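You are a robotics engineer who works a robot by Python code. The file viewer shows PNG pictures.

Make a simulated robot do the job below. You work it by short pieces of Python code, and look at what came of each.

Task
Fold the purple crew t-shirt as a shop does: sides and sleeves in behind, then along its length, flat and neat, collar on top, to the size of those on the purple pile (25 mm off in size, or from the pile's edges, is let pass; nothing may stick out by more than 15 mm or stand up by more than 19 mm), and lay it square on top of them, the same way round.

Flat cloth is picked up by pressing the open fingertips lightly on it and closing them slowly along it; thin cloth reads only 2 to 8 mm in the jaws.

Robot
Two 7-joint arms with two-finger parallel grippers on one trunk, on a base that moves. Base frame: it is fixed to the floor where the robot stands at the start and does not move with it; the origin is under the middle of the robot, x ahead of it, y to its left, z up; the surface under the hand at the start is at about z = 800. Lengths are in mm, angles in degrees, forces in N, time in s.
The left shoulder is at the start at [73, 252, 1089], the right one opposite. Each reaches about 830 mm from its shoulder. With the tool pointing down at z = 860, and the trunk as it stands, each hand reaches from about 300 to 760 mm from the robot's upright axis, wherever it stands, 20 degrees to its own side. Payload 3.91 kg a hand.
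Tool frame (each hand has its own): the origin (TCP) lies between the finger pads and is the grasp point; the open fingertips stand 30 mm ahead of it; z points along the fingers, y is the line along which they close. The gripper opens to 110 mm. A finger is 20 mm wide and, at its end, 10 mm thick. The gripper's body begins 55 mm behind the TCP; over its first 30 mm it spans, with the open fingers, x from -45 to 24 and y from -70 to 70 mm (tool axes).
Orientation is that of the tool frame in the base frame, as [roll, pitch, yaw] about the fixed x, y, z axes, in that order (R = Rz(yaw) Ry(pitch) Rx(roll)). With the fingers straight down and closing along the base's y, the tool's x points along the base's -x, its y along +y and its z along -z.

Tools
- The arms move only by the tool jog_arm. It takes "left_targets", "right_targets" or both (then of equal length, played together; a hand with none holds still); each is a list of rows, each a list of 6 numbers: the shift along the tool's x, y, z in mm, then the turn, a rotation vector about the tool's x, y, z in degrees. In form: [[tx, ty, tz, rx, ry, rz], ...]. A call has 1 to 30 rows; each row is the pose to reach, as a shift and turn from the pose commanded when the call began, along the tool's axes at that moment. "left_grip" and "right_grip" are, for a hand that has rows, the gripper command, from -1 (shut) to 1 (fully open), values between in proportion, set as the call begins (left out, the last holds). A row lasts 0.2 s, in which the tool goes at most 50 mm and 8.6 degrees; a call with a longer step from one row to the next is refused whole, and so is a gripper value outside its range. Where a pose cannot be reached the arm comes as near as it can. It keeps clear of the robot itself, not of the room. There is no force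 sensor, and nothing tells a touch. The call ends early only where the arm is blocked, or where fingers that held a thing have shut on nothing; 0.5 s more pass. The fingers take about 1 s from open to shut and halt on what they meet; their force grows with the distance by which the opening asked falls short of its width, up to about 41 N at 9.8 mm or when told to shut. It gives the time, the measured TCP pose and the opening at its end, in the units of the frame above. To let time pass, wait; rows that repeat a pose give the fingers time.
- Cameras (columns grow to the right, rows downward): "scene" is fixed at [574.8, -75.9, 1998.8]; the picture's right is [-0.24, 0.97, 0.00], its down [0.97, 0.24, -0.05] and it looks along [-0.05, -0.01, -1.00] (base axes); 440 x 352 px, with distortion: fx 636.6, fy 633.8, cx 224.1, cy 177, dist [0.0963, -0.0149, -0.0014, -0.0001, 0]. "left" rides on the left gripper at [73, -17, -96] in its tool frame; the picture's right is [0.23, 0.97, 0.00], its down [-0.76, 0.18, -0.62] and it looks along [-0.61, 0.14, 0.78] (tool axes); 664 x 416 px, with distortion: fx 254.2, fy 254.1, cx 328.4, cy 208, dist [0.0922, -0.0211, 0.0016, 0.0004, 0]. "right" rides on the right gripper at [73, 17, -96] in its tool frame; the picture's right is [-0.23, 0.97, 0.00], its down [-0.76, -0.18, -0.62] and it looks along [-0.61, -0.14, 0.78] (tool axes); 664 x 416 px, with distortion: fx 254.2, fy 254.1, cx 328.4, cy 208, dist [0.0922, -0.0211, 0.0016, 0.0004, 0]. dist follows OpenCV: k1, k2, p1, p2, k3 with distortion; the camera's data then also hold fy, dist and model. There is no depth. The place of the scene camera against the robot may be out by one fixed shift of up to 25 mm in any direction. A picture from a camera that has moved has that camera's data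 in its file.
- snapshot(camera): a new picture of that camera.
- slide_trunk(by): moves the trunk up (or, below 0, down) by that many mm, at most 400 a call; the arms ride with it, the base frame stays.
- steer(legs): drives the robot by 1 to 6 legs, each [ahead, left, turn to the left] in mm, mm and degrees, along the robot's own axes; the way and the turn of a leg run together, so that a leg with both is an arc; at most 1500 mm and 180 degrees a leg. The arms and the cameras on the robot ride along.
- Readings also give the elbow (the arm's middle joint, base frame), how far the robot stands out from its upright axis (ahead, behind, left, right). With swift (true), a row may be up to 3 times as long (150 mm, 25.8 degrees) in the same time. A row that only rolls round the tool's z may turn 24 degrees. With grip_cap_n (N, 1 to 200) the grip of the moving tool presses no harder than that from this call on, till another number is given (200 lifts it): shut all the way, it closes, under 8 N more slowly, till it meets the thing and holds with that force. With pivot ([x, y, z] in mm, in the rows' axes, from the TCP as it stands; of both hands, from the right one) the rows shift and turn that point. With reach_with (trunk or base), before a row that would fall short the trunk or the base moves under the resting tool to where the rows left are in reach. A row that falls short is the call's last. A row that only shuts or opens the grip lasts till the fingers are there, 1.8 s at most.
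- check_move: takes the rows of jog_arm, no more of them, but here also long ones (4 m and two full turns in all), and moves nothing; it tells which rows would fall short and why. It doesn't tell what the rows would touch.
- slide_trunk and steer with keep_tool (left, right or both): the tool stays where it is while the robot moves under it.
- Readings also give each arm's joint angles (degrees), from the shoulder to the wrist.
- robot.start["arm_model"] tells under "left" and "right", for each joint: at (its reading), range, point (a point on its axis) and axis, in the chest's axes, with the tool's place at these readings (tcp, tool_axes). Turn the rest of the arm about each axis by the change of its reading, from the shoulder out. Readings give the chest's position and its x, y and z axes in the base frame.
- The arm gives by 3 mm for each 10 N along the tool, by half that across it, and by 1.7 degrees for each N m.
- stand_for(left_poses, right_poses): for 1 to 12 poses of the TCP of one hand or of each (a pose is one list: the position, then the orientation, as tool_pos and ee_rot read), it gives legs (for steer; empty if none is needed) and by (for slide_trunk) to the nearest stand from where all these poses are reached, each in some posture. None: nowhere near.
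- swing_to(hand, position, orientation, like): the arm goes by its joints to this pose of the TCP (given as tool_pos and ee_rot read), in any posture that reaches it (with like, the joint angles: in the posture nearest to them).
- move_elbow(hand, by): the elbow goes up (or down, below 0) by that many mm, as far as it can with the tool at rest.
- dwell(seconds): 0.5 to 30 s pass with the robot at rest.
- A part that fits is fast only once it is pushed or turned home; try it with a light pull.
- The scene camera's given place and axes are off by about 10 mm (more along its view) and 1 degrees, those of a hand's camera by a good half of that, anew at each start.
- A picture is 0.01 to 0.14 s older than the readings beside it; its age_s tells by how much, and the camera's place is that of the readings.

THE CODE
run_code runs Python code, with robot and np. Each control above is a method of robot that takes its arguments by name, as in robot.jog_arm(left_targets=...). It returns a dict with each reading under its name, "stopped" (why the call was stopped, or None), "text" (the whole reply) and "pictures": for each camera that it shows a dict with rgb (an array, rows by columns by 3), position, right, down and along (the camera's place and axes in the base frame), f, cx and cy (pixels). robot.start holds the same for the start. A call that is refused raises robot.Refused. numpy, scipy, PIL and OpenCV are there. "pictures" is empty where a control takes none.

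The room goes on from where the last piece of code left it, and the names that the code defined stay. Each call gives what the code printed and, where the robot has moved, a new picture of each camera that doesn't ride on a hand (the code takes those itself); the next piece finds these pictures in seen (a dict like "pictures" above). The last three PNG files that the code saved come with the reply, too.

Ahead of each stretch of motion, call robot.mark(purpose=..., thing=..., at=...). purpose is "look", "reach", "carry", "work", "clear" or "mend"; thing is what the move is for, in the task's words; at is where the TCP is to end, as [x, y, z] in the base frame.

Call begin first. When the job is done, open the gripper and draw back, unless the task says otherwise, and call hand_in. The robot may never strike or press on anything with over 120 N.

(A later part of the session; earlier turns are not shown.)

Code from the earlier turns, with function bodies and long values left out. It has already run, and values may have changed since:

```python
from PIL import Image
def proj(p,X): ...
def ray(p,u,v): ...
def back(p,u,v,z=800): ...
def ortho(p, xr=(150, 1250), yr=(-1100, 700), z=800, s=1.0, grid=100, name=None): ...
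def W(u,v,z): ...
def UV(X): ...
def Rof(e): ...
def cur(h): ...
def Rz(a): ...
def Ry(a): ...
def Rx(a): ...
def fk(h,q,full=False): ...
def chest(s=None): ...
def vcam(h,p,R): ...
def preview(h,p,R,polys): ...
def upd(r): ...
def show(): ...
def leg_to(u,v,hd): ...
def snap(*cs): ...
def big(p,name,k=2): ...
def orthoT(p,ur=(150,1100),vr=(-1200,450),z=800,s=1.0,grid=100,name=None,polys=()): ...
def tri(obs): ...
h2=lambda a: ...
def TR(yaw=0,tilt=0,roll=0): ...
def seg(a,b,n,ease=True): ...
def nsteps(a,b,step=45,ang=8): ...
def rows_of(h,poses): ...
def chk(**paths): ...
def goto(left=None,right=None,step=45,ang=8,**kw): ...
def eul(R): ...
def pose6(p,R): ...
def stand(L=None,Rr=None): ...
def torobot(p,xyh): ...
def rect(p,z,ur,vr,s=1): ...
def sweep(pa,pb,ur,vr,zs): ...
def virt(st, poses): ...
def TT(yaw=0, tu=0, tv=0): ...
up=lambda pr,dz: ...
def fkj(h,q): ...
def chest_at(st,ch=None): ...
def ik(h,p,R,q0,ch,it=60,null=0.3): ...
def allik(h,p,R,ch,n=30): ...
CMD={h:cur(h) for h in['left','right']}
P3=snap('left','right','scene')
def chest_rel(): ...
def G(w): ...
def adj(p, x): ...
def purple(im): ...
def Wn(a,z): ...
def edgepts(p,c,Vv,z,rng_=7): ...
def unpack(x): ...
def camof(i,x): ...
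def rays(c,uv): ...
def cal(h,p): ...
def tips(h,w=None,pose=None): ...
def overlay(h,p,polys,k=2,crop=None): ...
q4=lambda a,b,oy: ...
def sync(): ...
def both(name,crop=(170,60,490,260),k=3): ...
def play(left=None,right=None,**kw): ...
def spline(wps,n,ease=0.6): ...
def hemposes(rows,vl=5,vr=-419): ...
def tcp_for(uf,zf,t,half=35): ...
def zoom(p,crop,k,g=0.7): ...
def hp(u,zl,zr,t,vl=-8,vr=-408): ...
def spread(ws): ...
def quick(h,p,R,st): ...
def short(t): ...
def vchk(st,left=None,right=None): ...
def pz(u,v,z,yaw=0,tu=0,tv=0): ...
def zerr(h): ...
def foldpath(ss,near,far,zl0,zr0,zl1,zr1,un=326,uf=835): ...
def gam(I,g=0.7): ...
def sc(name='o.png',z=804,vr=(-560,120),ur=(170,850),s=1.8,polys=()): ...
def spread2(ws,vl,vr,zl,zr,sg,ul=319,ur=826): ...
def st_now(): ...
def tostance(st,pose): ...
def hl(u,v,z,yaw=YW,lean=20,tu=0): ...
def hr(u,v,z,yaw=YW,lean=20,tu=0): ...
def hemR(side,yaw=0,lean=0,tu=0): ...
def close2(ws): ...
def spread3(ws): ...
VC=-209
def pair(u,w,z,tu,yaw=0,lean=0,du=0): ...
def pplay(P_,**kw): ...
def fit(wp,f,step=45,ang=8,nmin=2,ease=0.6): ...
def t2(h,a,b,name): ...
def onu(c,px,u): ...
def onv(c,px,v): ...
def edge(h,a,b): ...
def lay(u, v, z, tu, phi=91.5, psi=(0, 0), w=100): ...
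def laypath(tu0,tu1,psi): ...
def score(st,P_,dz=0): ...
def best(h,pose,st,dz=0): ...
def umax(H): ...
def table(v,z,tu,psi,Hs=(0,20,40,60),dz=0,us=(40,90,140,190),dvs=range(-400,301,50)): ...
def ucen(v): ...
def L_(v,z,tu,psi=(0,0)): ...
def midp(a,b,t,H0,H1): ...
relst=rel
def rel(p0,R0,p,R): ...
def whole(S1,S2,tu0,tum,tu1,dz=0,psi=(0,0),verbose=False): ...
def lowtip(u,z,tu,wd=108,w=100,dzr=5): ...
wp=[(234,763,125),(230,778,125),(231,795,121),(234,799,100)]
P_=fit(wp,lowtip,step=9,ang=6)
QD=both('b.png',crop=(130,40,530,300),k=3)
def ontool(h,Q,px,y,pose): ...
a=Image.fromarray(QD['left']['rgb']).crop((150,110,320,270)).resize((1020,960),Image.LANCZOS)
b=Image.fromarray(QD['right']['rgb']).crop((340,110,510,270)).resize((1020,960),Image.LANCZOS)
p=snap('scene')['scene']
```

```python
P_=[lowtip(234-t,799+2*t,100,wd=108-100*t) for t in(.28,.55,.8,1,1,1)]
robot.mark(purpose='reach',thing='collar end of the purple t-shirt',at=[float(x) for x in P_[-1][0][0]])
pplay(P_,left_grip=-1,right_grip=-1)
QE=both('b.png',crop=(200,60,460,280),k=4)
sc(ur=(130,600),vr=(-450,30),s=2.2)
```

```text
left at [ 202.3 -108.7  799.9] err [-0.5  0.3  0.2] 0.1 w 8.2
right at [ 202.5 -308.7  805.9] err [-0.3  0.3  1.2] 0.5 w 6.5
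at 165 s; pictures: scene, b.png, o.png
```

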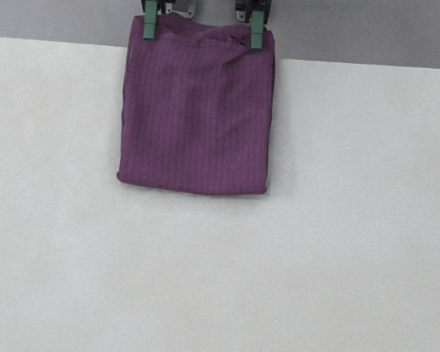

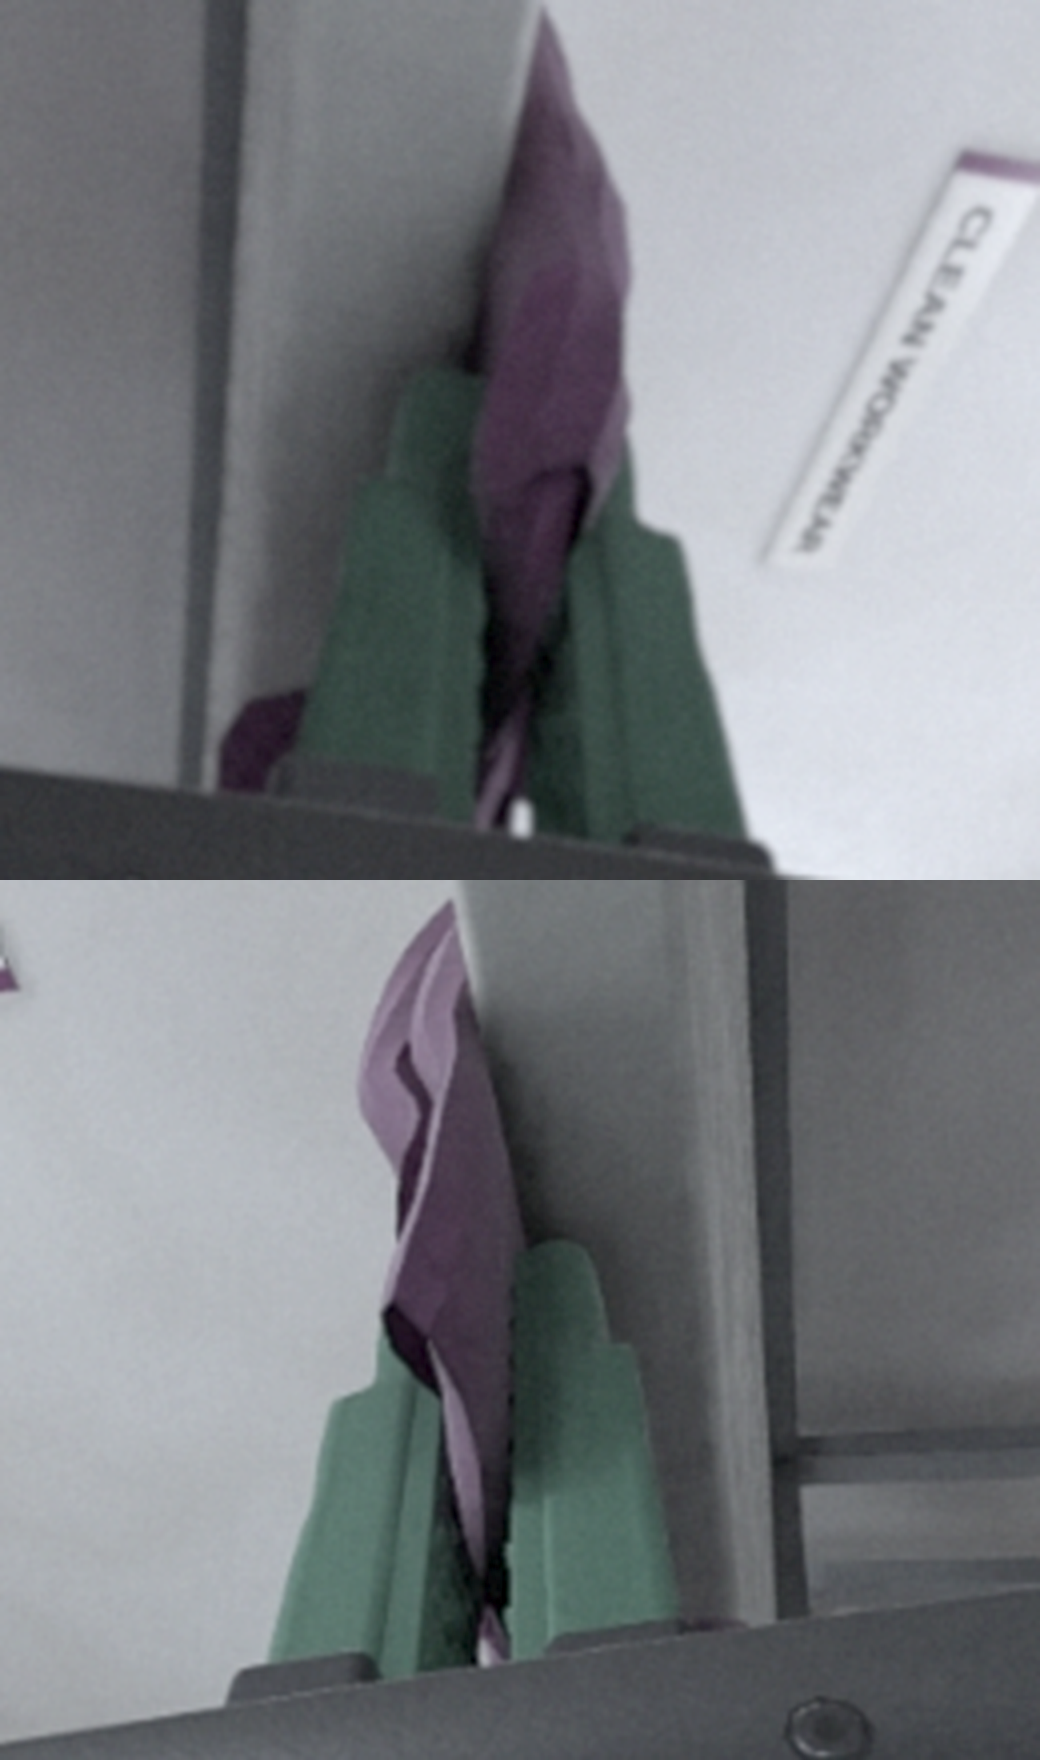

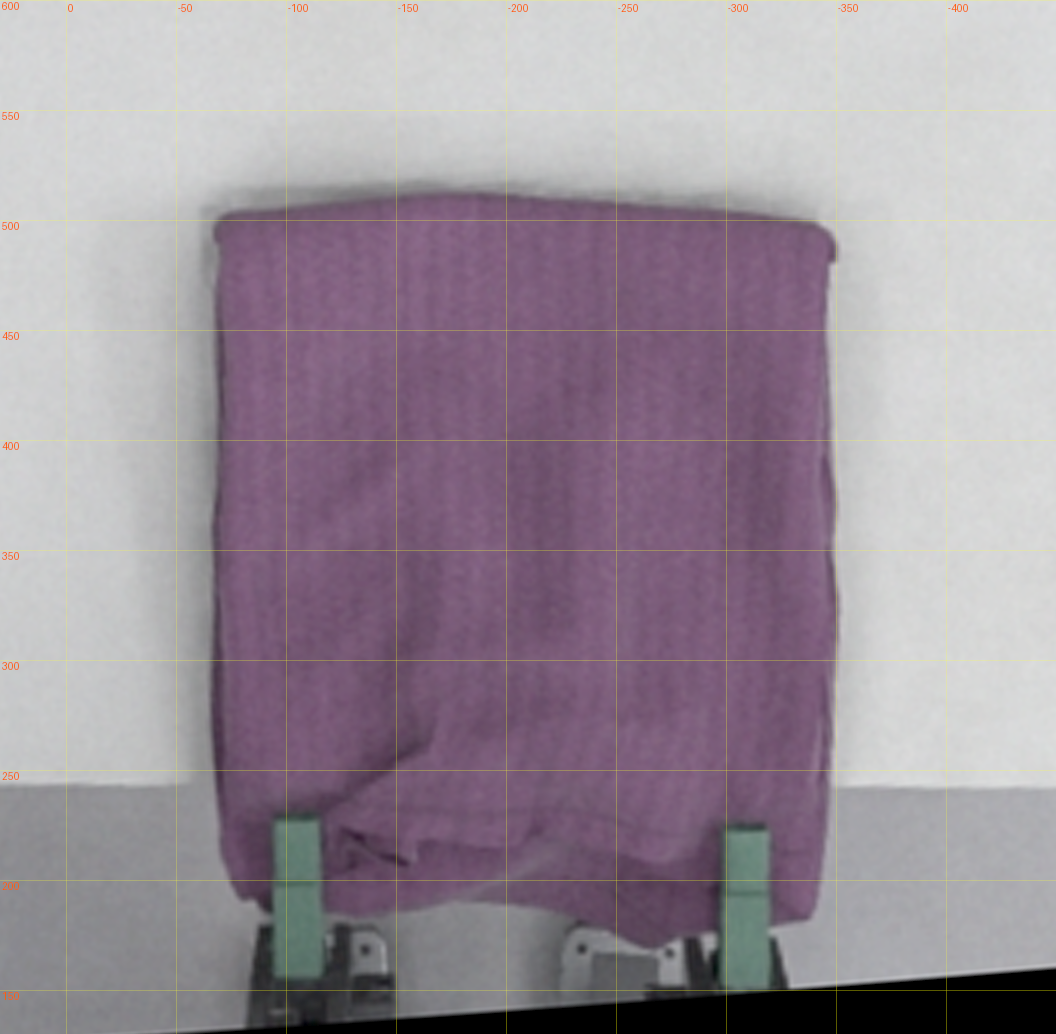

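```python
def lift(u,v,z,tu,phi): return lay(u,v,z,tu,phi)
p0=UV(CMD['left'][0]+CMD['left'][1].apply([0,0,30])); print(p0)
wp=[(p0[0],VC,p0[2],100,0),(240,VC,860,82,0),(285,VC,960,55,0),(350,VC,1060,32,0),(375,VC,1125,20,0)]
P_=fit(wp,lift,step=30,ang=7); print(len(P_))
print(chk(left=[p[0] for p in P_],right=[p[1] for p in P_]))
robot.mark(purpose='carry',thing='folded purple t-shirt',at=[float(x) for x in P_[-1][0][0]])
pplay(P_)
QF=both('b.png',crop=(0,0,664,416),k=2)
show()
```

```text
[ 232.30540729 -109.          804.93923101]
18
every row is in reach
left at [ 364.6 -109.  1152.5] err [-0.1  0.  -0.7] 0.2 w 7.8
right at [ 364.5 -308.8 1159.6] err [-0.3  0.2 -0.6] 0.1 w 6.5
t 169.5 base [-125.3, -231.0, 10.1] uv [-162. -207.] chest [-96.7, -226.8, 1202.0] [0.9243, 0.1617, -0.3459] out [560.0, 280.0, 420.0, 430.0]
left uvz [ 364.6 -109.  1152.5] [160.0, -0.2, 99.7] w 7.8 q [104.8, 21.2, -58.9, 98.6, 67.9, -112.9, -24.0]
right uvz [ 364.5 -308.8 1159.6] [-160.0, 0.1, -80.3] w 6.5 q [105.2, 22.0, -58.1, 98.8, 68.6, -113.6, -23.9]
at 170 s; pictures: scene, b.png
```

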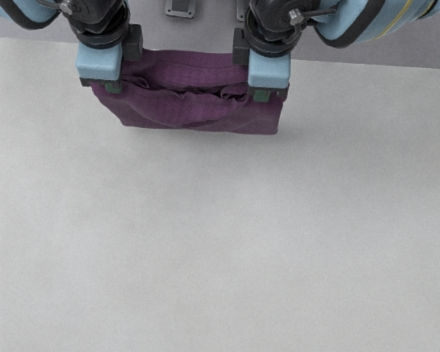

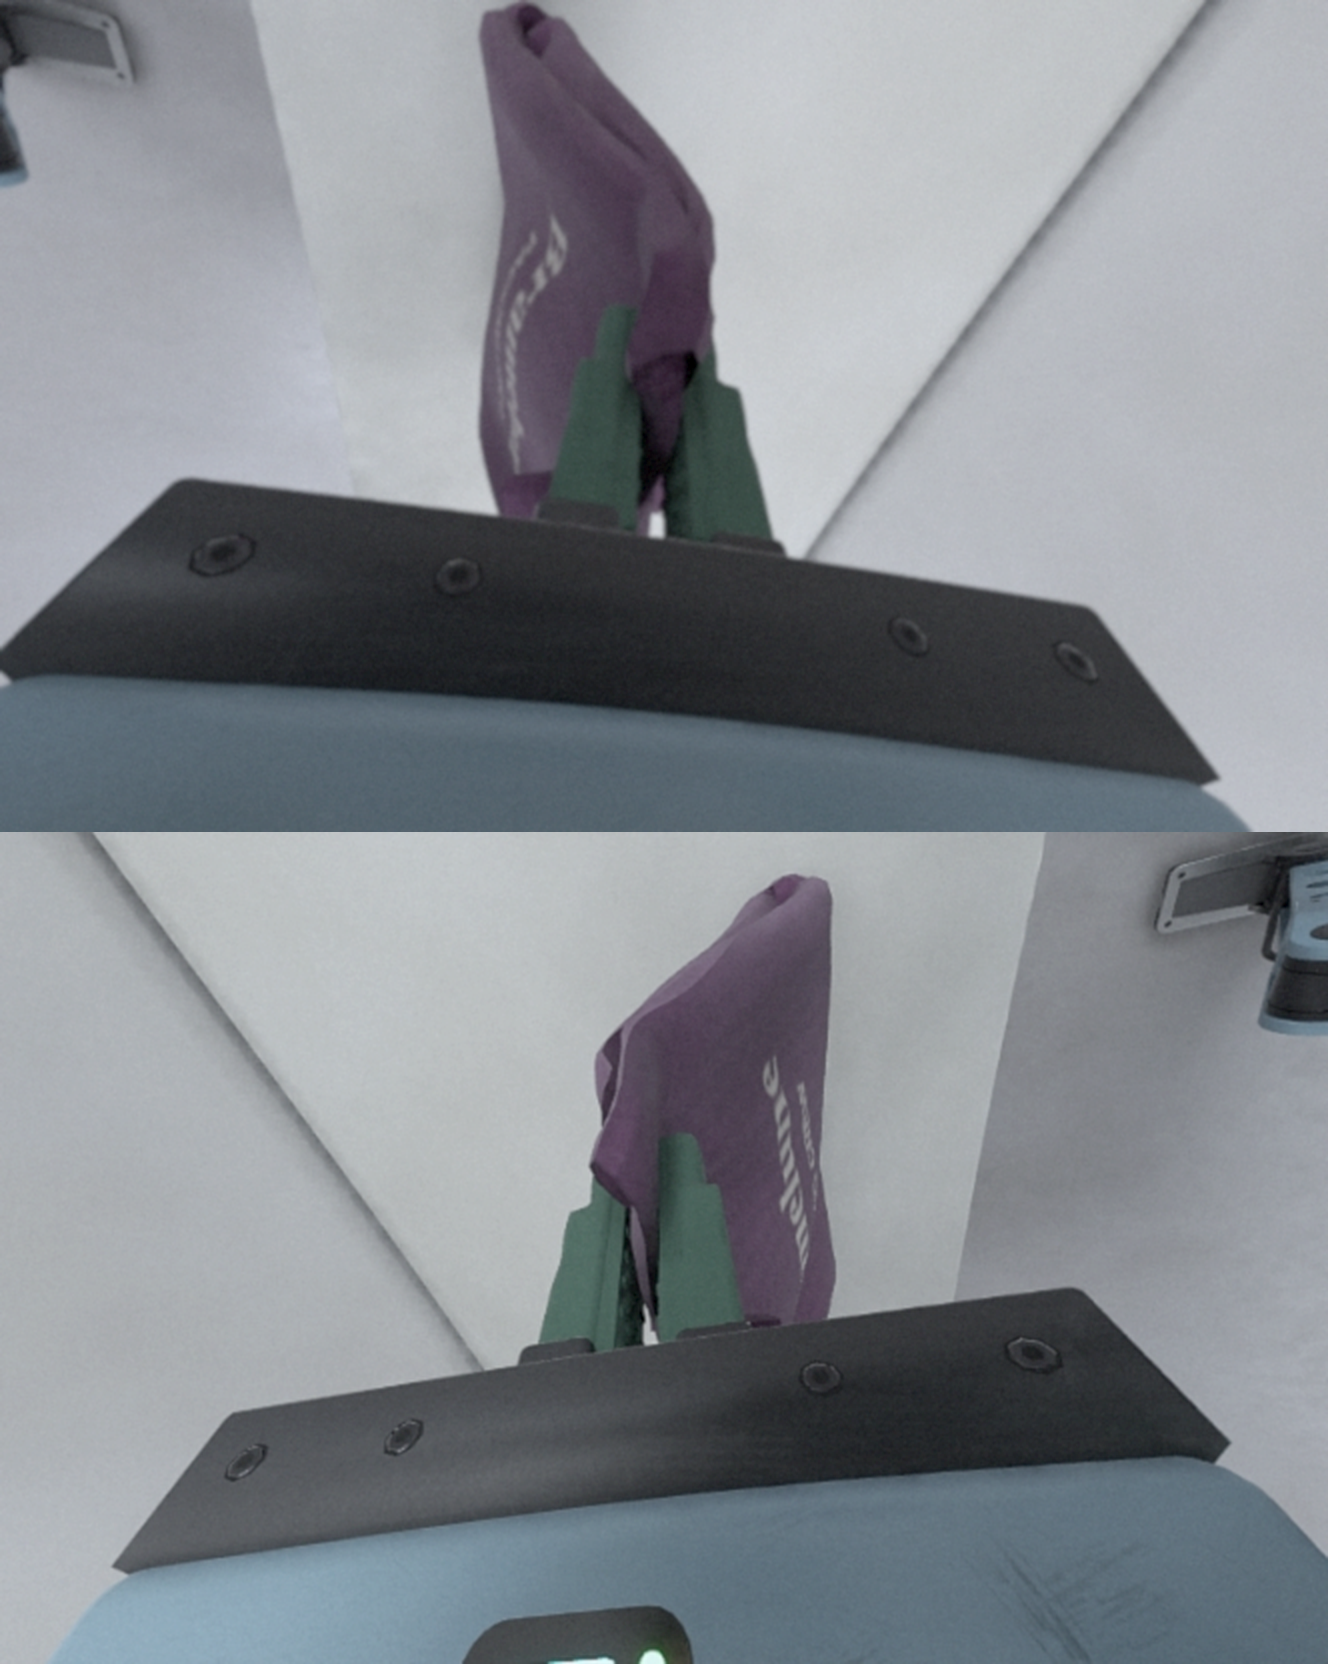

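```python
p=snap('scene')['scene']; PF=p
Image.fromarray((255*(np.array(Image.fromarray(p['rgb']).crop((70,10,310,150)).resize((1440,840),Image.LANCZOS))/255.)**0.6).astype(np.uint8)).save('c.png')
cs=cal('scene',p); cl=cal('left',QF['left']); cr=cal('right',QF['right'])
for nm,o in[('L',[(cs,277,134),(cl,262,3)]),('R',[(cs,124,126),(cr,397,22)])]:
    X,e=tri(o); print(nm,UV(X).round(),e)
a=Image.fromarray(QF['left']['rgb']).crop((220,130,400,280)).resize((900,750),Image.LANCZOS)
b=Image.fromarray(QF['right']['rgb']).crop((260,130,440,280)).resize((900,750),Image.LANCZOS)
Image.fromarray((255*(np.hstack([np.array(a),np.array(b)])/255.)**0.55).astype(np.uint8)).save('a.png')
```

```text
L [388. -58. 816.] [2.1, 3.7]
R [ 387. -338.  795.] [4.1, 5.8]
at 171 s; pictures: c.png, a.png
```

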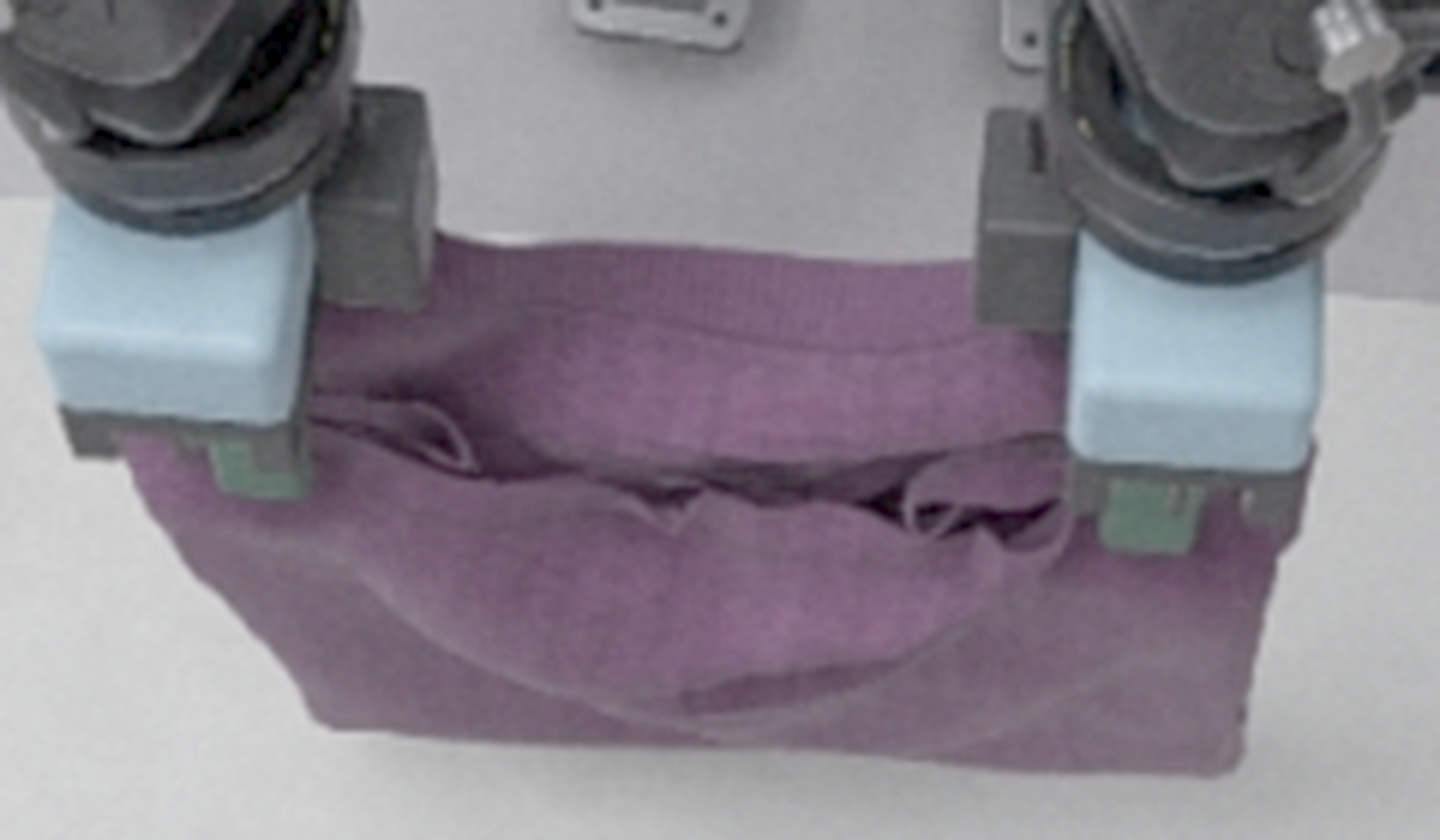

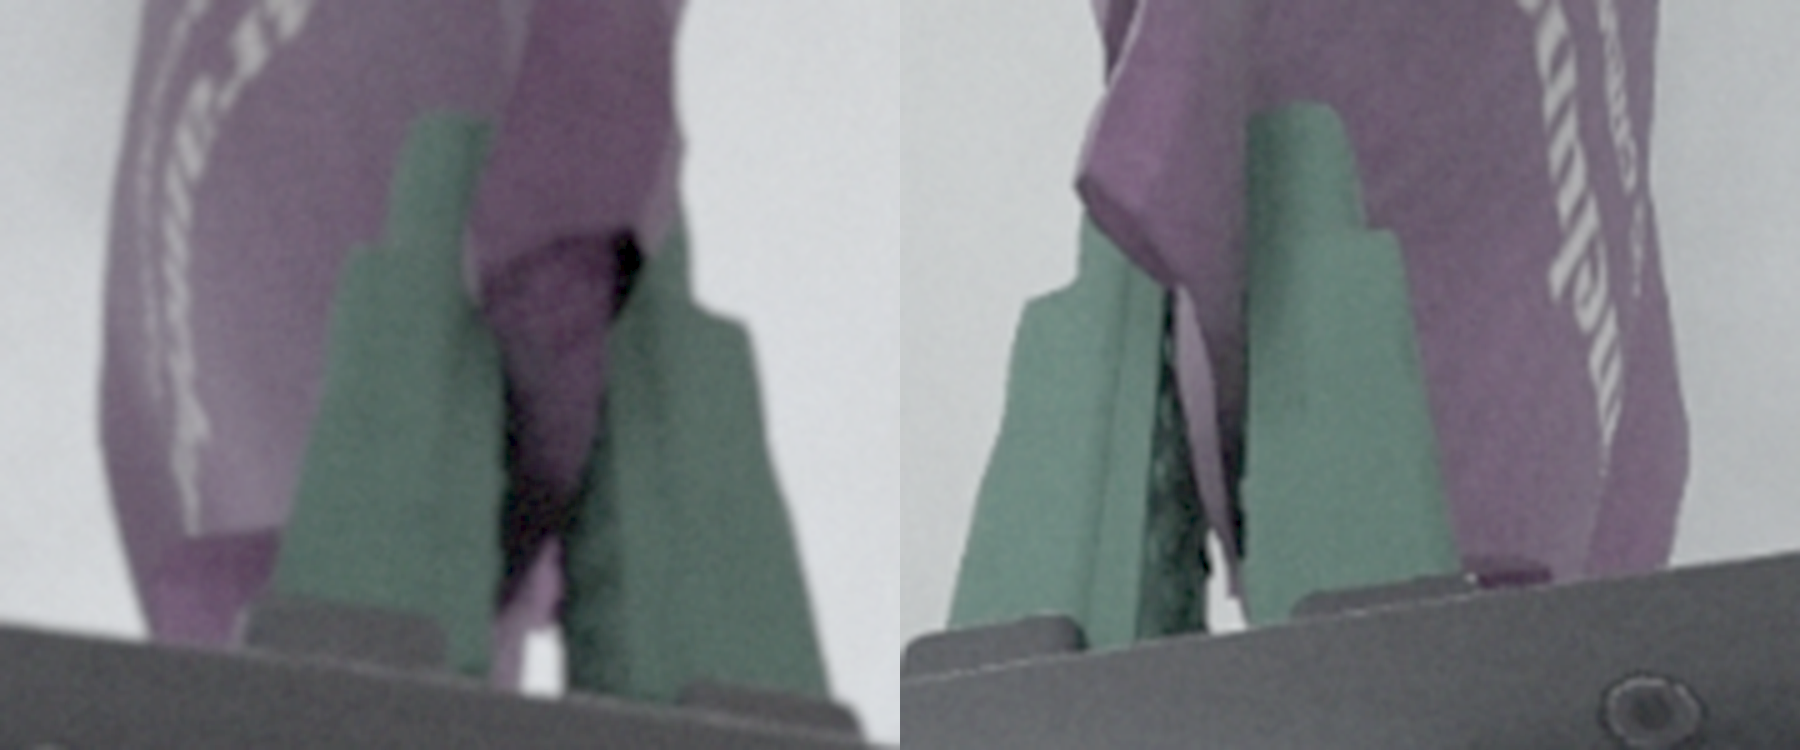

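```python
table(-760,866,-60,(0,0),Hs=(-10,0,20,40),us=(40,100,160),dvs=range(-200,351,50))
table(-760,866,-60,(0,0),Hs=(0,20),us=(40,100,160),dvs=range(-200,351,50),dz=55)
table(-760,866,-70,(0,0),Hs=(0,20),us=(40,100,160),dvs=range(-200,351,50),dz=55)
```

```text
tips -760 866 tu -60 psi (0, 0) dz 0  base v: [-960, -910, -860, -810, -760, -710, -660, -610, -560, -510, -460, -410]
H-10 u 40   9/.  10/.   8/.   7/.   8/.  11/.  15/.  20/.  27/2  33/5  25/7  17/8 
H-10 u100   7/.   3/.   1/.   ./.   1/.   4/.   8/.  14/1  21/4  29/6  23/7  15/7 
H-10 u160   ./.   ./.   ./.   ./.   ./.   ./.   4/.  10/2  17/5  26/7  20/8  12/8 
H 0 u 40  19/.  15/.  14/.  13/.  15/.  17/.  22/.  27/2  34/4  25/6  17/7   8/7 
H 0 u100  11/.   7/.   5/.   5/.   6/.   9/.  14/1  20/4  27/6  25/7  16/7   8/6 
H 0 u160   5/.   1/.   ./.   ./.   ./.   3/.   8/3  14/6  22/7  24/8  15/8   7/6 
H20 u 40  33/.  30/.  29/.  29/.  30/.  32/2  34/4  26/5  18/5  10/4   1/2   ./1 
H20 u100  23/.  20/.  18/.  18/.  19/1  22/4  26/6  29/7  21/6  12/5   4/2   ./. 
H20 u160  14/.  11/.   9/.   9/.  10/3  13/6  18/8  24/9  23/8  15/6   7/3   ./. 
H40 u 40  40/.  43/.  39/.  34/2  29/4  23/4  17/4  10/2   3/.   ./.   ./.   ./. 
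H40 u100  41/.  37/.  34/1  33/4  34/6  30/7  23/6  16/4   9/1   2/.   ./.   ./. 
H40 u160  30/.  26/.  23/3  22/6  23/8  24/9  28/9  21/7  14/4   8/.   1/.   ./. 
tips -760 866 tu -60 psi (0, 0) dz 55  base v: [-960, -910, -860, -810, -760, -710, -660, -610, -560, -510, -460, -410]
H 0 u 40  27/.  24/.  22/.  22/.  23/.  26/.  30/.  35/2  34/4  26/6  17/7   8/8 
H 0 u100  19/.  16/.  14/.  14/.  15/.  18/.  22/.  28/3  34/5  26/6  17/7   9/6 
H 0 u160  14/.  10/.   8/.   8/.   9/.  12/.  17/2  23/5  30/6  26/7  17/7   9/6 
H20 u 40  41/.  38/.  36/.  36/.  37/.  40/2  34/5  26/6  18/6  10/6   1/5   ./4 
H20 u100  31/.  28/.  26/.  26/.  27/1  30/4  34/6  30/7  22/7  13/6   5/4   ./2 
H20 u160  23/.  19/.  18/.  18/.  19/2  22/6  26/8  31/9  25/8  17/7   8/4   ./. 
tips -760 866 tu -70 psi (0, 0) dz 55  base v: [-960, -910, -860, -810, -760, -710, -660, -610, -560, -510, -460, -410]
H 0 u 40  30/.  30/.  28/.  27/.  28/.  30/.  34/.  39/.  37/.  28/.  19/2  10/3 
H 0 u100  22/.  23/.  21/.  20/.  21/.  23/.  27/.  32/.  37/.  29/1  20/2  11/2 
H 0 u160  21/.  18/.  15/.  15/.  15/.  18/.  21/.  27/.  33/1  29/2  20/3  12/2 
H20 u 40  46/.  44/.  42/.  42/.  42/.  42/.  35/.  28/1  20/2  12/2   3/1   ./1 
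H20 u100  38/.  34/.  32/.  32/.  32/.  35/.  36/.  31/2  24/3  16/3   8/2   ./. 
H20 u160  30/.  26/.  24/.  23/.  24/.  26/.  30/2  35/4  27/5  19/4  11/2   3/.
at 171 s; pictures: none, as the robot has not moved
```

```python
import re
def relpos(S1,v):
    s0=st_now(); c=Rz(-S1[2]).apply([ucen(v)-S1[0],v-S1[1],0]); c=Rz(s0[2]).apply(c)+[s0[0],s0[1],0]; return c,91.5-S1[2]+s0[2]
def whole(S1,S2,tu0,tum,tu1,mid=(-920,1025),S3=None,tu2=-60,zc=1168,ex=40):
    rows=[];names=[]
    def add(n,P): rows.append(P); names.append(n)
    c,ph=relpos(S1,-1040)
    for t in(1/3,2/3,1): add('rot%.1f'%t,lay(375+(c[0]-375)*t,VC+(c[1]-VC)*t,1125+(zc-1125)*t,20+(tu0-20)*t,ph*t))
    add('touch',relst(S1,L_(-1030,1130,tu0))); add('A1',relst(S1,L_((mid[0]-1030)/2,(1130+mid[1])/2,(tu0+tum)/2))); add('A2',relst(S1,L_(*mid,tum)))
    for t in(.5,1): add('shift%.1f'%t,relst(tuple(np.array(S1)*(1-t)+np.array(S2)*t),L_(*mid,tum)))
    add('B1',relst(S2,L_((mid[0]-760)/2,(mid[1]+866)/2,(tum+tu1)/2))); add('B2',relst(S2,L_(-760,866,tu1)))
    if S3:
        for t in(.5,1): add('shiftb%.1f'%t,relst(tuple(np.array(S2)*(1-t)+np.array(S3)*t),L_(-760,866,tu1)))
        add('C',relst(S3,L_(-760,866,tu2))); add('exit',relst(S3,L_(-680,875,tu2)))
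    else: add('exit',relst(S2,L_(-760+ex,875,tu1)))
    s=short(chk(left=[r[0] for r in rows],right=[r[1] for r in rows]))
    return re.sub(r'row (\d+)',lambda m:names[int(m.group(1))-1],s)
for a in[((60,-1260,40),(70,-960,40),20,-10,-45),
 ((60,-1200,40),(70,-880,40),10,-25,-50,(-860,975)),
 ((60,-1180,40),(80,-840,40),10,-25,-55,(-840,955)),
 ((60,-1160,30),(80,-800,30),10,-25,-55,(-840,955)),
 ((60,-1160,30),(60,-780,30),10,-25,-55,(-840,955)),
 ((40,-1100,20),(50,-720,20),5,-25,-55,(-840,955)),
 ((40,-1100,20),(40,-700,20),5,-30,-55,(-850,965)),
 ((20,-1000,10),(30,-640,10),0,-30,-55,(-850,965)),
 ((20,-950,0),(30,-560,0),0,-30,-55,(-850,965)),
 ]:
    print(a,whole(*a,ex=80)); print()
```

```text
((60, -1260, 40), (70, -960, 40), 20, -10, -45) right: exit (exit: joint 6 at its end; short by 37.0 mm and 0.0 degrees

((60, -1200, 40), (70, -880, 40), 10, -25, -50, (-860, 975)) right: A2 (A2: the arm is stretched; short by 16.0 mm and 2.0 degrees

((60, -1180, 40), (80, -840, 40), 10, -25, -55, (-840, 955)) right: A2 (A2: the arm is stretched; short by 16.0 mm and 2.0 degrees

((60, -1160, 30), (80, -800, 30), 10, -25, -55, (-840, 955)) right: A2, 7 (A2: the arm would meet the robot's body; short by 50.0 mm and 7.0 degrees

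((60, -1160, 30), (60, -780, 30), 10, -25, -55, (-840, 955)) right: A2, 7 (A2: the arm would meet the robot's body; short by 50.0 mm and 7.0 degrees

((40, -1100, 20), (50, -720, 20), 5, -25, -55, (-840, 955)) right: A2, 7 (A2: the arm would meet the robot's body; short by 64.0 mm and 7.0 degrees

((40, -1100, 20), (40, -700, 20), 5, -30, -55, (-850, 965)) right: A2, 7 (A2: the arm would meet the robot's body; short by 65.0 mm and 9.0 degrees

((20, -1000, 10), (30, -640, 10), 0, -30, -55, (-850, 965)) right: A2, 7 (A2: the arm would meet the robot's body; short by 51.0 mm and 6.0 degrees

((20, -950, 0), (30, -560, 0), 0, -30, -55, (-850, 965)) right: A2, 7 (A2: the arm would meet the robot's body; short by 76.0 mm and 10.0 degrees
at 171 s; pictures: scene
```

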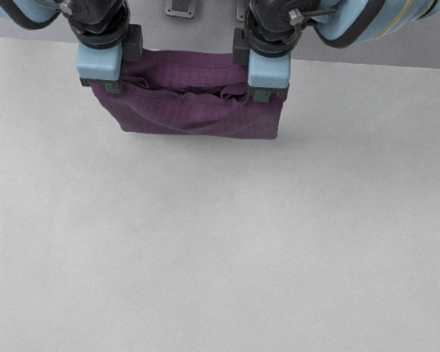

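```python
for a in[
 ((60,-1180,40),(80,-840,40),10,-15,-55,(-840,955)),
 ((60,-1150,40),(80,-840,40),10,-15,-55,(-840,955)),
 ((60,-1120,40),(80,-840,40),10,-20,-55,(-840,955)),
 ((80,-1180,40),(80,-840,40),10,-20,-55,(-840,955)),
 ((80,-1180,40),(80,-810,40),10,-20,-60,(-840,955)),
 ((80,-1180,40),(100,-810,40),10,-20,-60,(-840,955)),
 ((80,-1180,40),(80,-800,30),10,-20,-60,(-840,955)),
 ((80,-1180,40),(70,-760,30),10,-20,-60,(-840,955)),
 ((80,-1180,40),(70,-720,20),10,-20,-60,(-840,955)),
 ((80,-1220,45),(90,-860,45),10,-20,-55,(-840,955)),
 ]:
    print(a,whole(*a,ex=80)); print()
```

```text
((60, -1180, 40), (80, -840, 40), 10, -15, -55, (-840, 955)) ok

((60, -1150, 40), (80, -840, 40), 10, -15, -55, (-840, 955)) left: touch (touch: the arm would meet the robot's body; short by 17.0 mm and 0.0 degrees

((60, -1120, 40), (80, -840, 40), 10, -20, -55, (-840, 955)) left: rot1.0, 4, 5, 6 (rot1.0: the arm would meet the robot's body; short by 26.0 mm and 4.0 degrees

((80, -1180, 40), (80, -840, 40), 10, -20, -55, (-840, 955)) left: rot1.0 (rot1.0: the arm would meet the robot's body; short by 8.0 mm and 1.0 degrees

((80, -1180, 40), (80, -810, 40), 10, -20, -60, (-840, 955)) left: rot1.0, 8 (rot1.0: the arm would meet the robot's body; short by 8.0 mm and 1.0 degrees

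((80, -1180, 40), (100, -810, 40), 10, -20, -60, (-840, 955)) left: rot1.0, 8 (rot1.0: the arm would meet the robot's body; short by 8.0 mm and 1.0 degrees

((80, -1180, 40), (80, -800, 30), 10, -20, -60, (-840, 955)) left: rot1.0 (rot1.0: the arm would meet the robot's body; short by 8.0 mm and 1.0 degrees

((80, -1180, 40), (70, -760, 30), 10, -20, -60, (-840, 955)) left: rot1.0 (rot1.0: the arm would meet the robot's body; short by 8.0 mm and 1.0 degrees

((80, -1180, 40), (70, -720, 20), 10, -20, -60, (-840, 955)) left: rot1.0 (rot1.0: the arm would meet the robot's body; short by 8.0 mm and 1.0 degrees

((80, -1220, 45), (90, -860, 45), 10, -20, -55, (-840, 955)) right: A2 (A2: the arm is stretched; short by 7.0 mm and 1.0 degrees
at 171 s; pictures: scene
```

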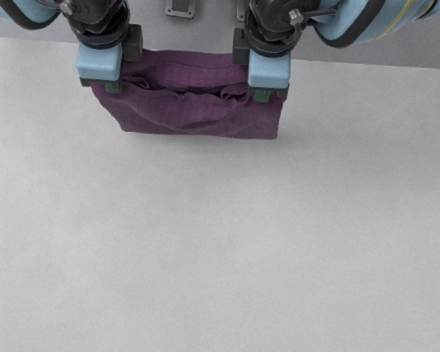

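```python
for a in[
 ((60,-1200,40),(70,-790,30),10,-14,-60,(-852,968)),
 ((75,-1185,40),(85,-780,30),10,-14,-60,(-852,968)),
 ((45,-1215,40),(55,-805,30),10,-14,-60,(-852,968)),
 ((60,-1200,40),(60,-740,22),10,-14,-60,(-852,968)),
 ((60,-1200,40),(70,-820,35),10,-14,-58,(-852,968)),
 ]:
    print(a,whole(*a,ex=80)); print()
```

```text
((60, -1200, 40), (70, -790, 30), 10, -14, -60, (-852, 968)) left: shift1.0 (shift1.0: the arm would meet the robot's body; short by 9.0 mm and 0.0 degrees

((75, -1185, 40), (85, -780, 30), 10, -14, -60, (-852, 968)) left: shift1.0 (shift1.0: the arm would meet the robot's body; short by 39.0 mm and 1.0 degrees

((45, -1215, 40), (55, -805, 30), 10, -14, -60, (-852, 968)) right: A2 (A2: the arm is stretched; short by 8.0 mm and 1.0 degrees

((60, -1200, 40), (60, -740, 22), 10, -14, -60, (-852, 968)) ok

((60, -1200, 40), (70, -820, 35), 10, -14, -58, (-852, 968)) ok
at 171 s; pictures: scene
```

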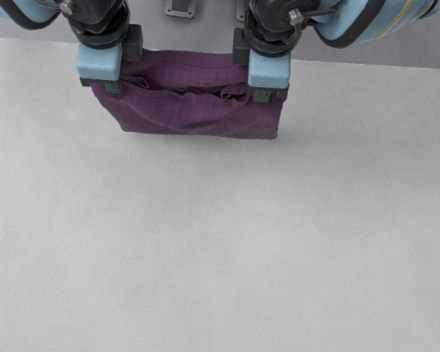

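```python
S1=(60,-1200,40); c,ph=relpos(S1,-1040); print(c,ph)
wp=[(375,VC,1125,20,0),((375+c[0])/2+8,(VC+c[1])/2,1155,15,ph/2),(c[0],c[1],1168,10,ph)]
P_=fit(wp,lift,step=25,ang=5.5); print(len(P_))
t=chk(left=[p[0] for p in P_],right=[p[1] for p in P_]); print(t)
if t.startswith('every'):
    robot.mark(purpose='carry',thing='folded purple t-shirt',at=[float(x) for x in L_(-1040,1168,10)[0][0]])
    pplay(P_)
    QG=both('b.png',crop=(0,0,664,416),k=2)
    show(); print(leg_to(S1[0],S1[1],9.7+S1[2]))
```

```text
[ 231.68616779 -324.97297949    0.        ] 51.9
15
every row is in reach
left at [ 149.9 -267.4 1197.1] err [ 0.1 -0.  -0.4] 0.2 w 7.8
right at [ 307.  -390.9 1204.6] err [-0.1 -0.1  0.1] 0.4 w 6.5
t 174.6 base [-125.3, -231.0, 10.1] uv [-162. -207.] chest [-96.9, -226.9, 1202.5] [0.9247, 0.1618, -0.3446] out [530.0, 280.0, 310.0, 530.0]
left uvz [ 149.9 -267.4 1197.1] [170.1, -0.2, 151.7] w 7.8 q [133.8, -1.9, -77.3, 99.6, 111.7, -106.1, 66.7]
right uvz [ 307.  -390.9 1204.6] [-169.8, 0.0, -28.7] w 6.5 q [122.8, 41.9, -72.0, 102.6, 103.6, -103.3, -76.7]
[-136.98571564371525, -1029.4854517421911, 39.6]
at 175 s; pictures: scene, b.png
```

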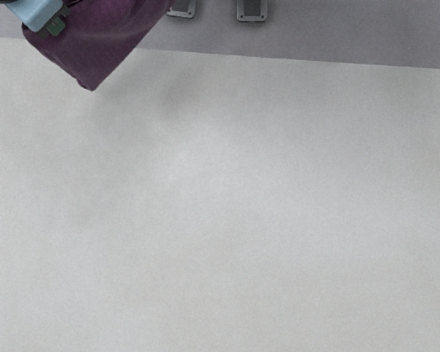

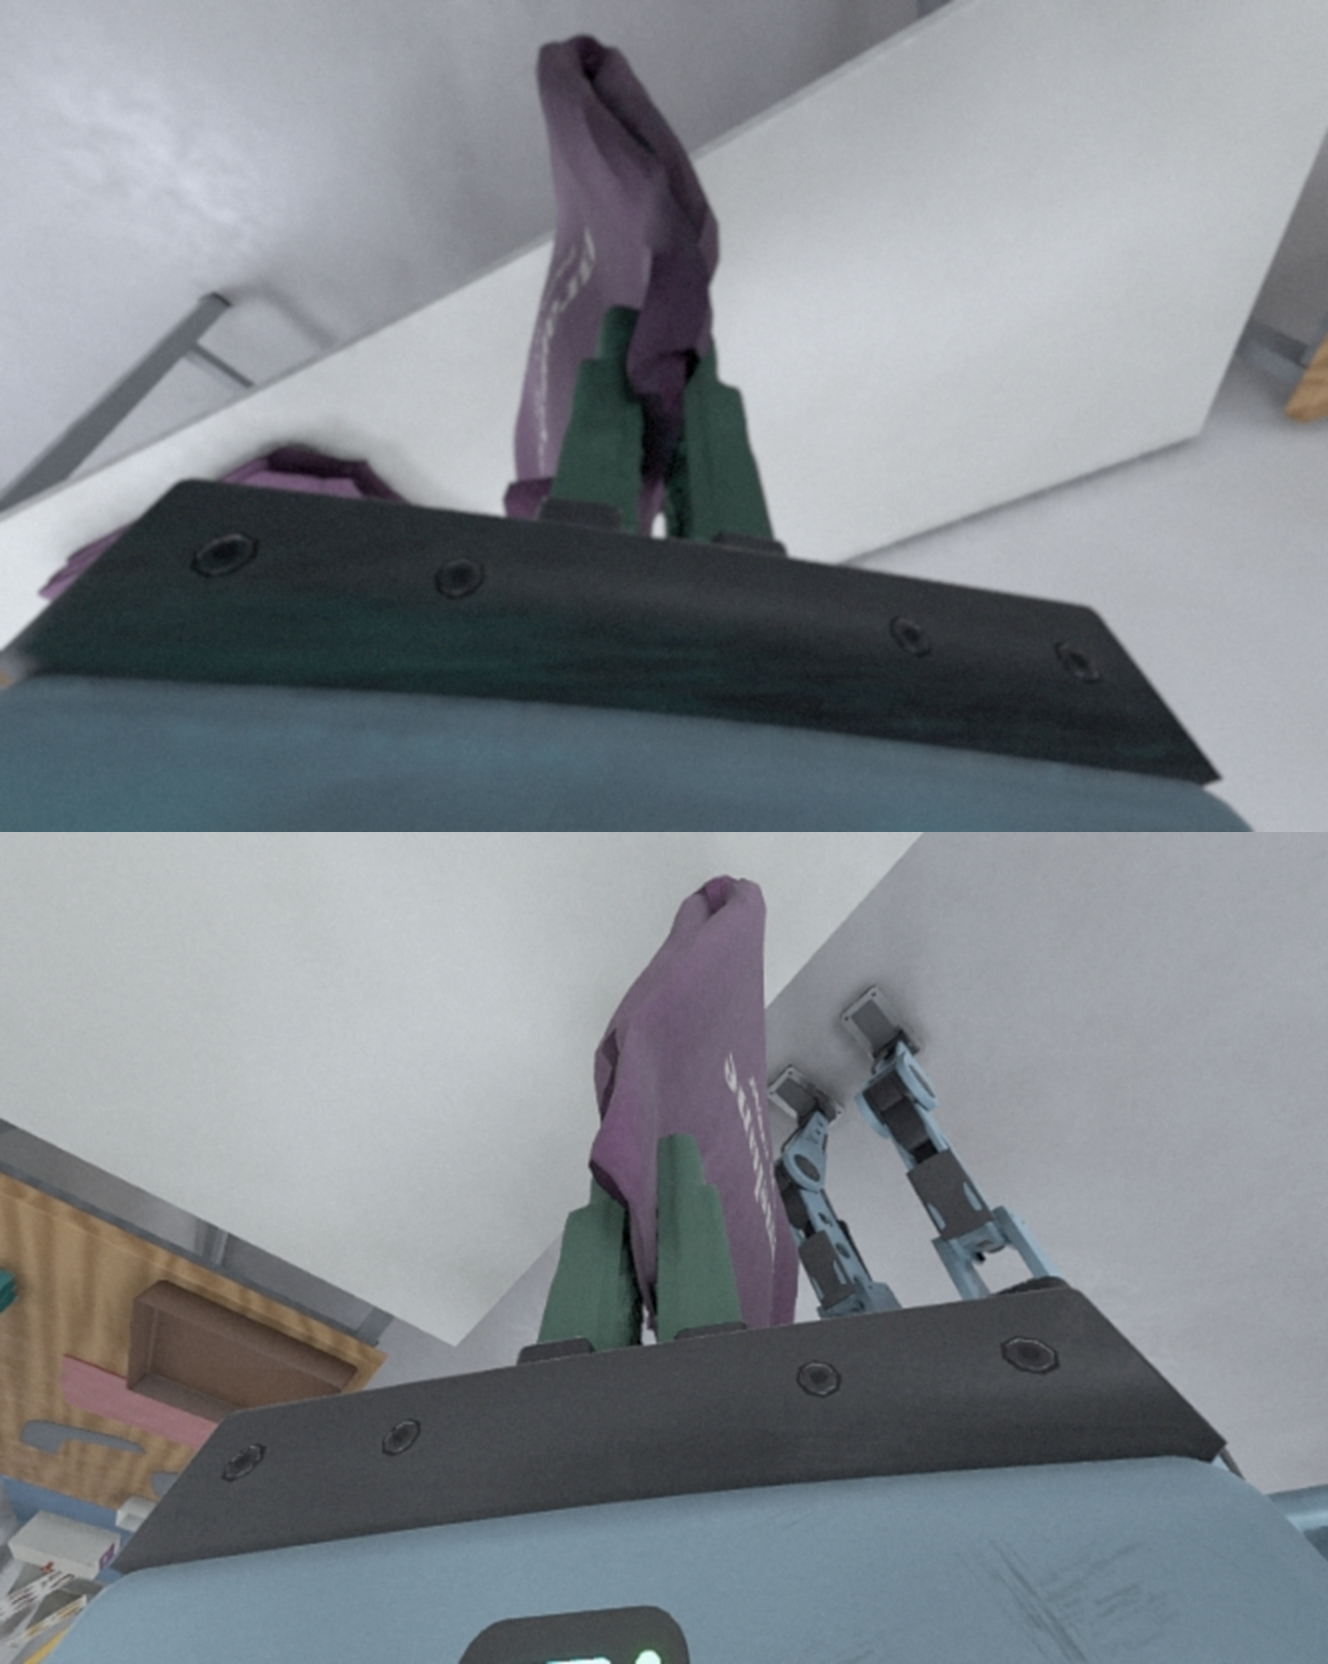

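```python
cl=cal('left',QG['left']); cr=cal('right',QG['right'])
for px in[(100,149),(108,146),(115,151)]: print('leg foot',UV(back(cl,*px,z=0)).round())
c3=cal('right',P3['right']); print('P3',UV(back(c3,289,121,z=0)).round(), UV(back(c3,284,124,z=0)).round(),UV(back(c3,294,124,z=0)).round())
s0=st_now()
for px in[(436,77),(421,93),(460,108),(395,117),(384,132),(422,140)]: print('foot',(UV(back(cr,*px,z=10))[:2]-s0[:2]).round())
gam(Image.fromarray(QG['right']['rgb']).crop((370,60,560,250)).resize((950,950),Image.LANCZOS)).save('a.png')
gam(Image.fromarray(QG['left']['rgb']).crop((0,120,220,320)).resize((1100,1000),Image.LANCZOS)).save('c.png')
```

```text
leg foot [  268. -1283.     0.]
leg foot [  272. -1243.     0.]
leg foot [  303. -1241.     0.]
P3 [  281. -1244.     0.] [  273. -1277.     0.] [  311. -1237.     0.]
foot [ 111. -169.]
foot [107. -90.]
foot [ -74. -157.]
foot [111.  56.]
foot [ 95. 143.]
foot [-76.  48.]
at 175 s; pictures: a.png, c.png
```

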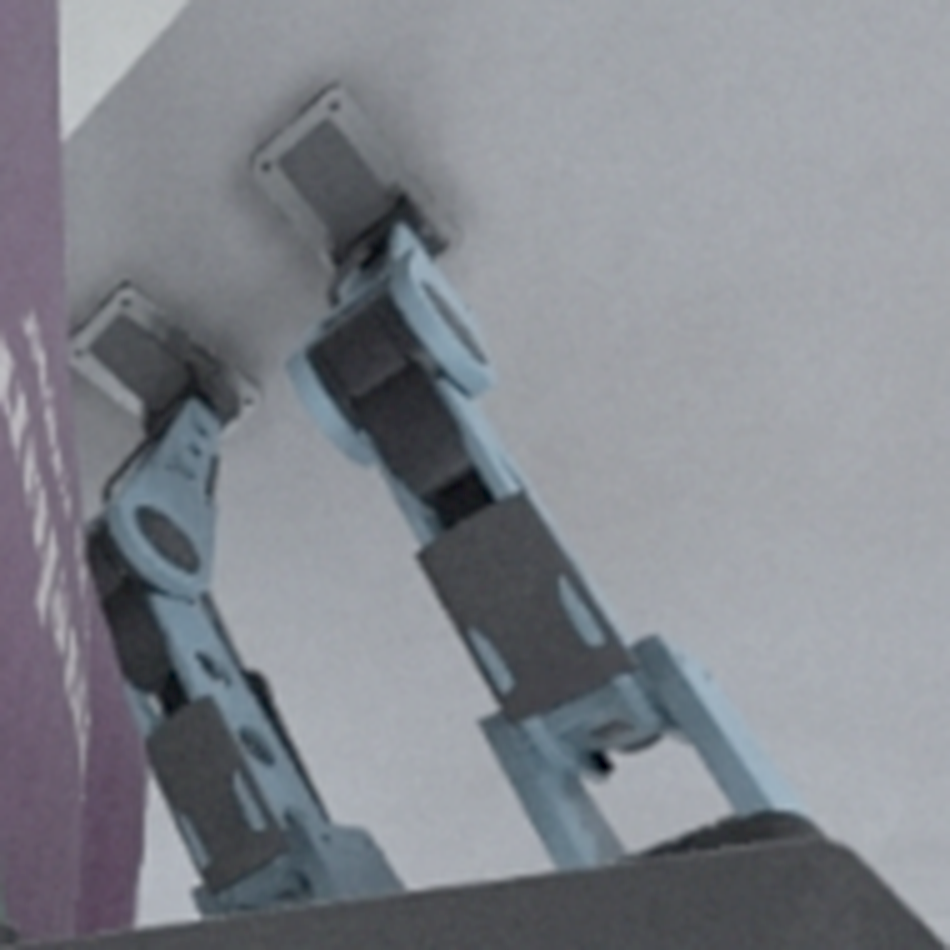

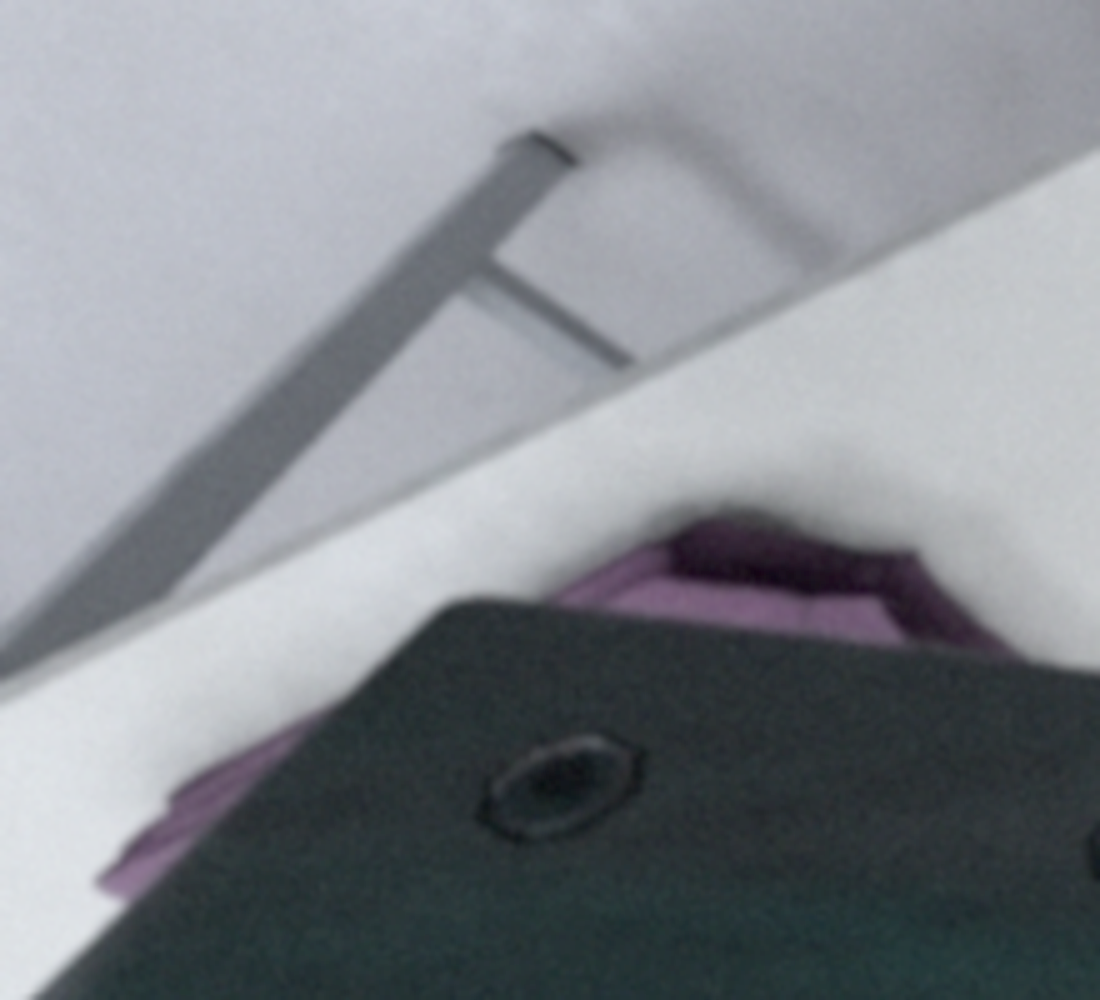

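```python
def whole2(S1,S2,tu0,tum,tu1,mid,ex=80,zc=1168):
    rows=[];names=[]
    def add(n,P): rows.append(P); names.append(n)
    add('over',relst(S1,L_(-1040,zc,tu0)))
    add('touch',relst(S1,L_(-1030,1130,tu0))); add('A1',relst(S1,L_((mid[0]-1030)/2,(1130+mid[1])/2,(tu0+tum)/2))); add('A2',relst(S1,L_(*mid,tum)))
    for t in(.5,1): add('shift%.1f'%t,relst(tuple(np.array(S1)*(1-t)+np.array(S2)*t),L_(*mid,tum)))
    add('B1',relst(S2,L_((mid[0]-760)/2,(mid[1]+866)/2,(tum+tu1)/2))); add('B2',relst(S2,L_(-760,866,tu1)))
    add('exit',relst(S2,L_(-760+ex,875,tu1)))
    s=short(chk(left=[r[0] for r in rows],right=[r[1] for r in rows]))
    toe=np.array(S1[:2])+Rz(S1[2]).apply([110,-160,0])[:2]
    return toe.round(),re.sub(r'row (\d+)',lambda m:names[int(m.group(1))-1],s)
for a in[
 ((20,-1170,40),(55,-750,22),10,-12,-60,(-860,975)),
 ((20,-1150,40),(55,-750,22),10,-12,-60,(-860,975)),
 ((25,-1130,35),(55,-750,22),10,-12,-60,(-860,975)),
 ((25,-1150,35),(55,-750,22),10,-12,-60,(-860,975)),
 ((25,-1100,30),(55,-750,22),10,-12,-60,(-860,975)),
 ((25,-1120,30),(55,-750,22),10,-12,-60,(-860,975)),
 ((20,-1130,40),(55,-750,22),10,-12,-60,(-860,975)),
 ]:
    print(a,whole2(*a)); print()
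```

```text
((20, -1170, 40), (55, -750, 22), 10, -12, -60, (-860, 975)) (array([  207., -1222.]), "left: shift1.0 (shift1.0: the arm would meet the robot's body; short by 10.0 mm and 1.0 degrees")

((20, -1150, 40), (55, -750, 22), 10, -12, -60, (-860, 975)) (array([  207., -1202.]), "left: over, 6 (over: the arm would meet the robot's body; short by 13.0 mm and 0.0 degrees")

((25, -1130, 35), (55, -750, 22), 10, -12, -60, (-860, 975)) (array([  207., -1198.]), "left: shift1.0 (shift1.0: the arm would meet the robot's body; short by 10.0 mm and 0.0 degrees")

((25, -1150, 35), (55, -750, 22), 10, -12, -60, (-860, 975)) (array([  207., -1218.]), "left: shift1.0 (shift1.0: the arm would meet the robot's body; short by 10.0 mm and 0.0 degrees")

((25, -1100, 30), (55, -750, 22), 10, -12, -60, (-860, 975)) (array([  200., -1184.]), "left: shift1.0 (shift1.0: the arm would meet the robot's body; short by 10.0 mm and 0.0 degrees")

((25, -1120, 30), (55, -750, 22), 10, -12, -60, (-860, 975)) (array([  200., -1204.]), "left: shift1.0 (shift1.0: the arm would meet the robot's body; short by 10.0 mm and 0.0 degrees")

((20, -1130, 40), (55, -750, 22), 10, -12, -60, (-860, 975)) (array([  207., -1182.]), "left: over, 2, 6 (over: the arm would meet the robot's body; short by 30.0 mm and 0.0 degrees")
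at 179 s; pictures: scene
```

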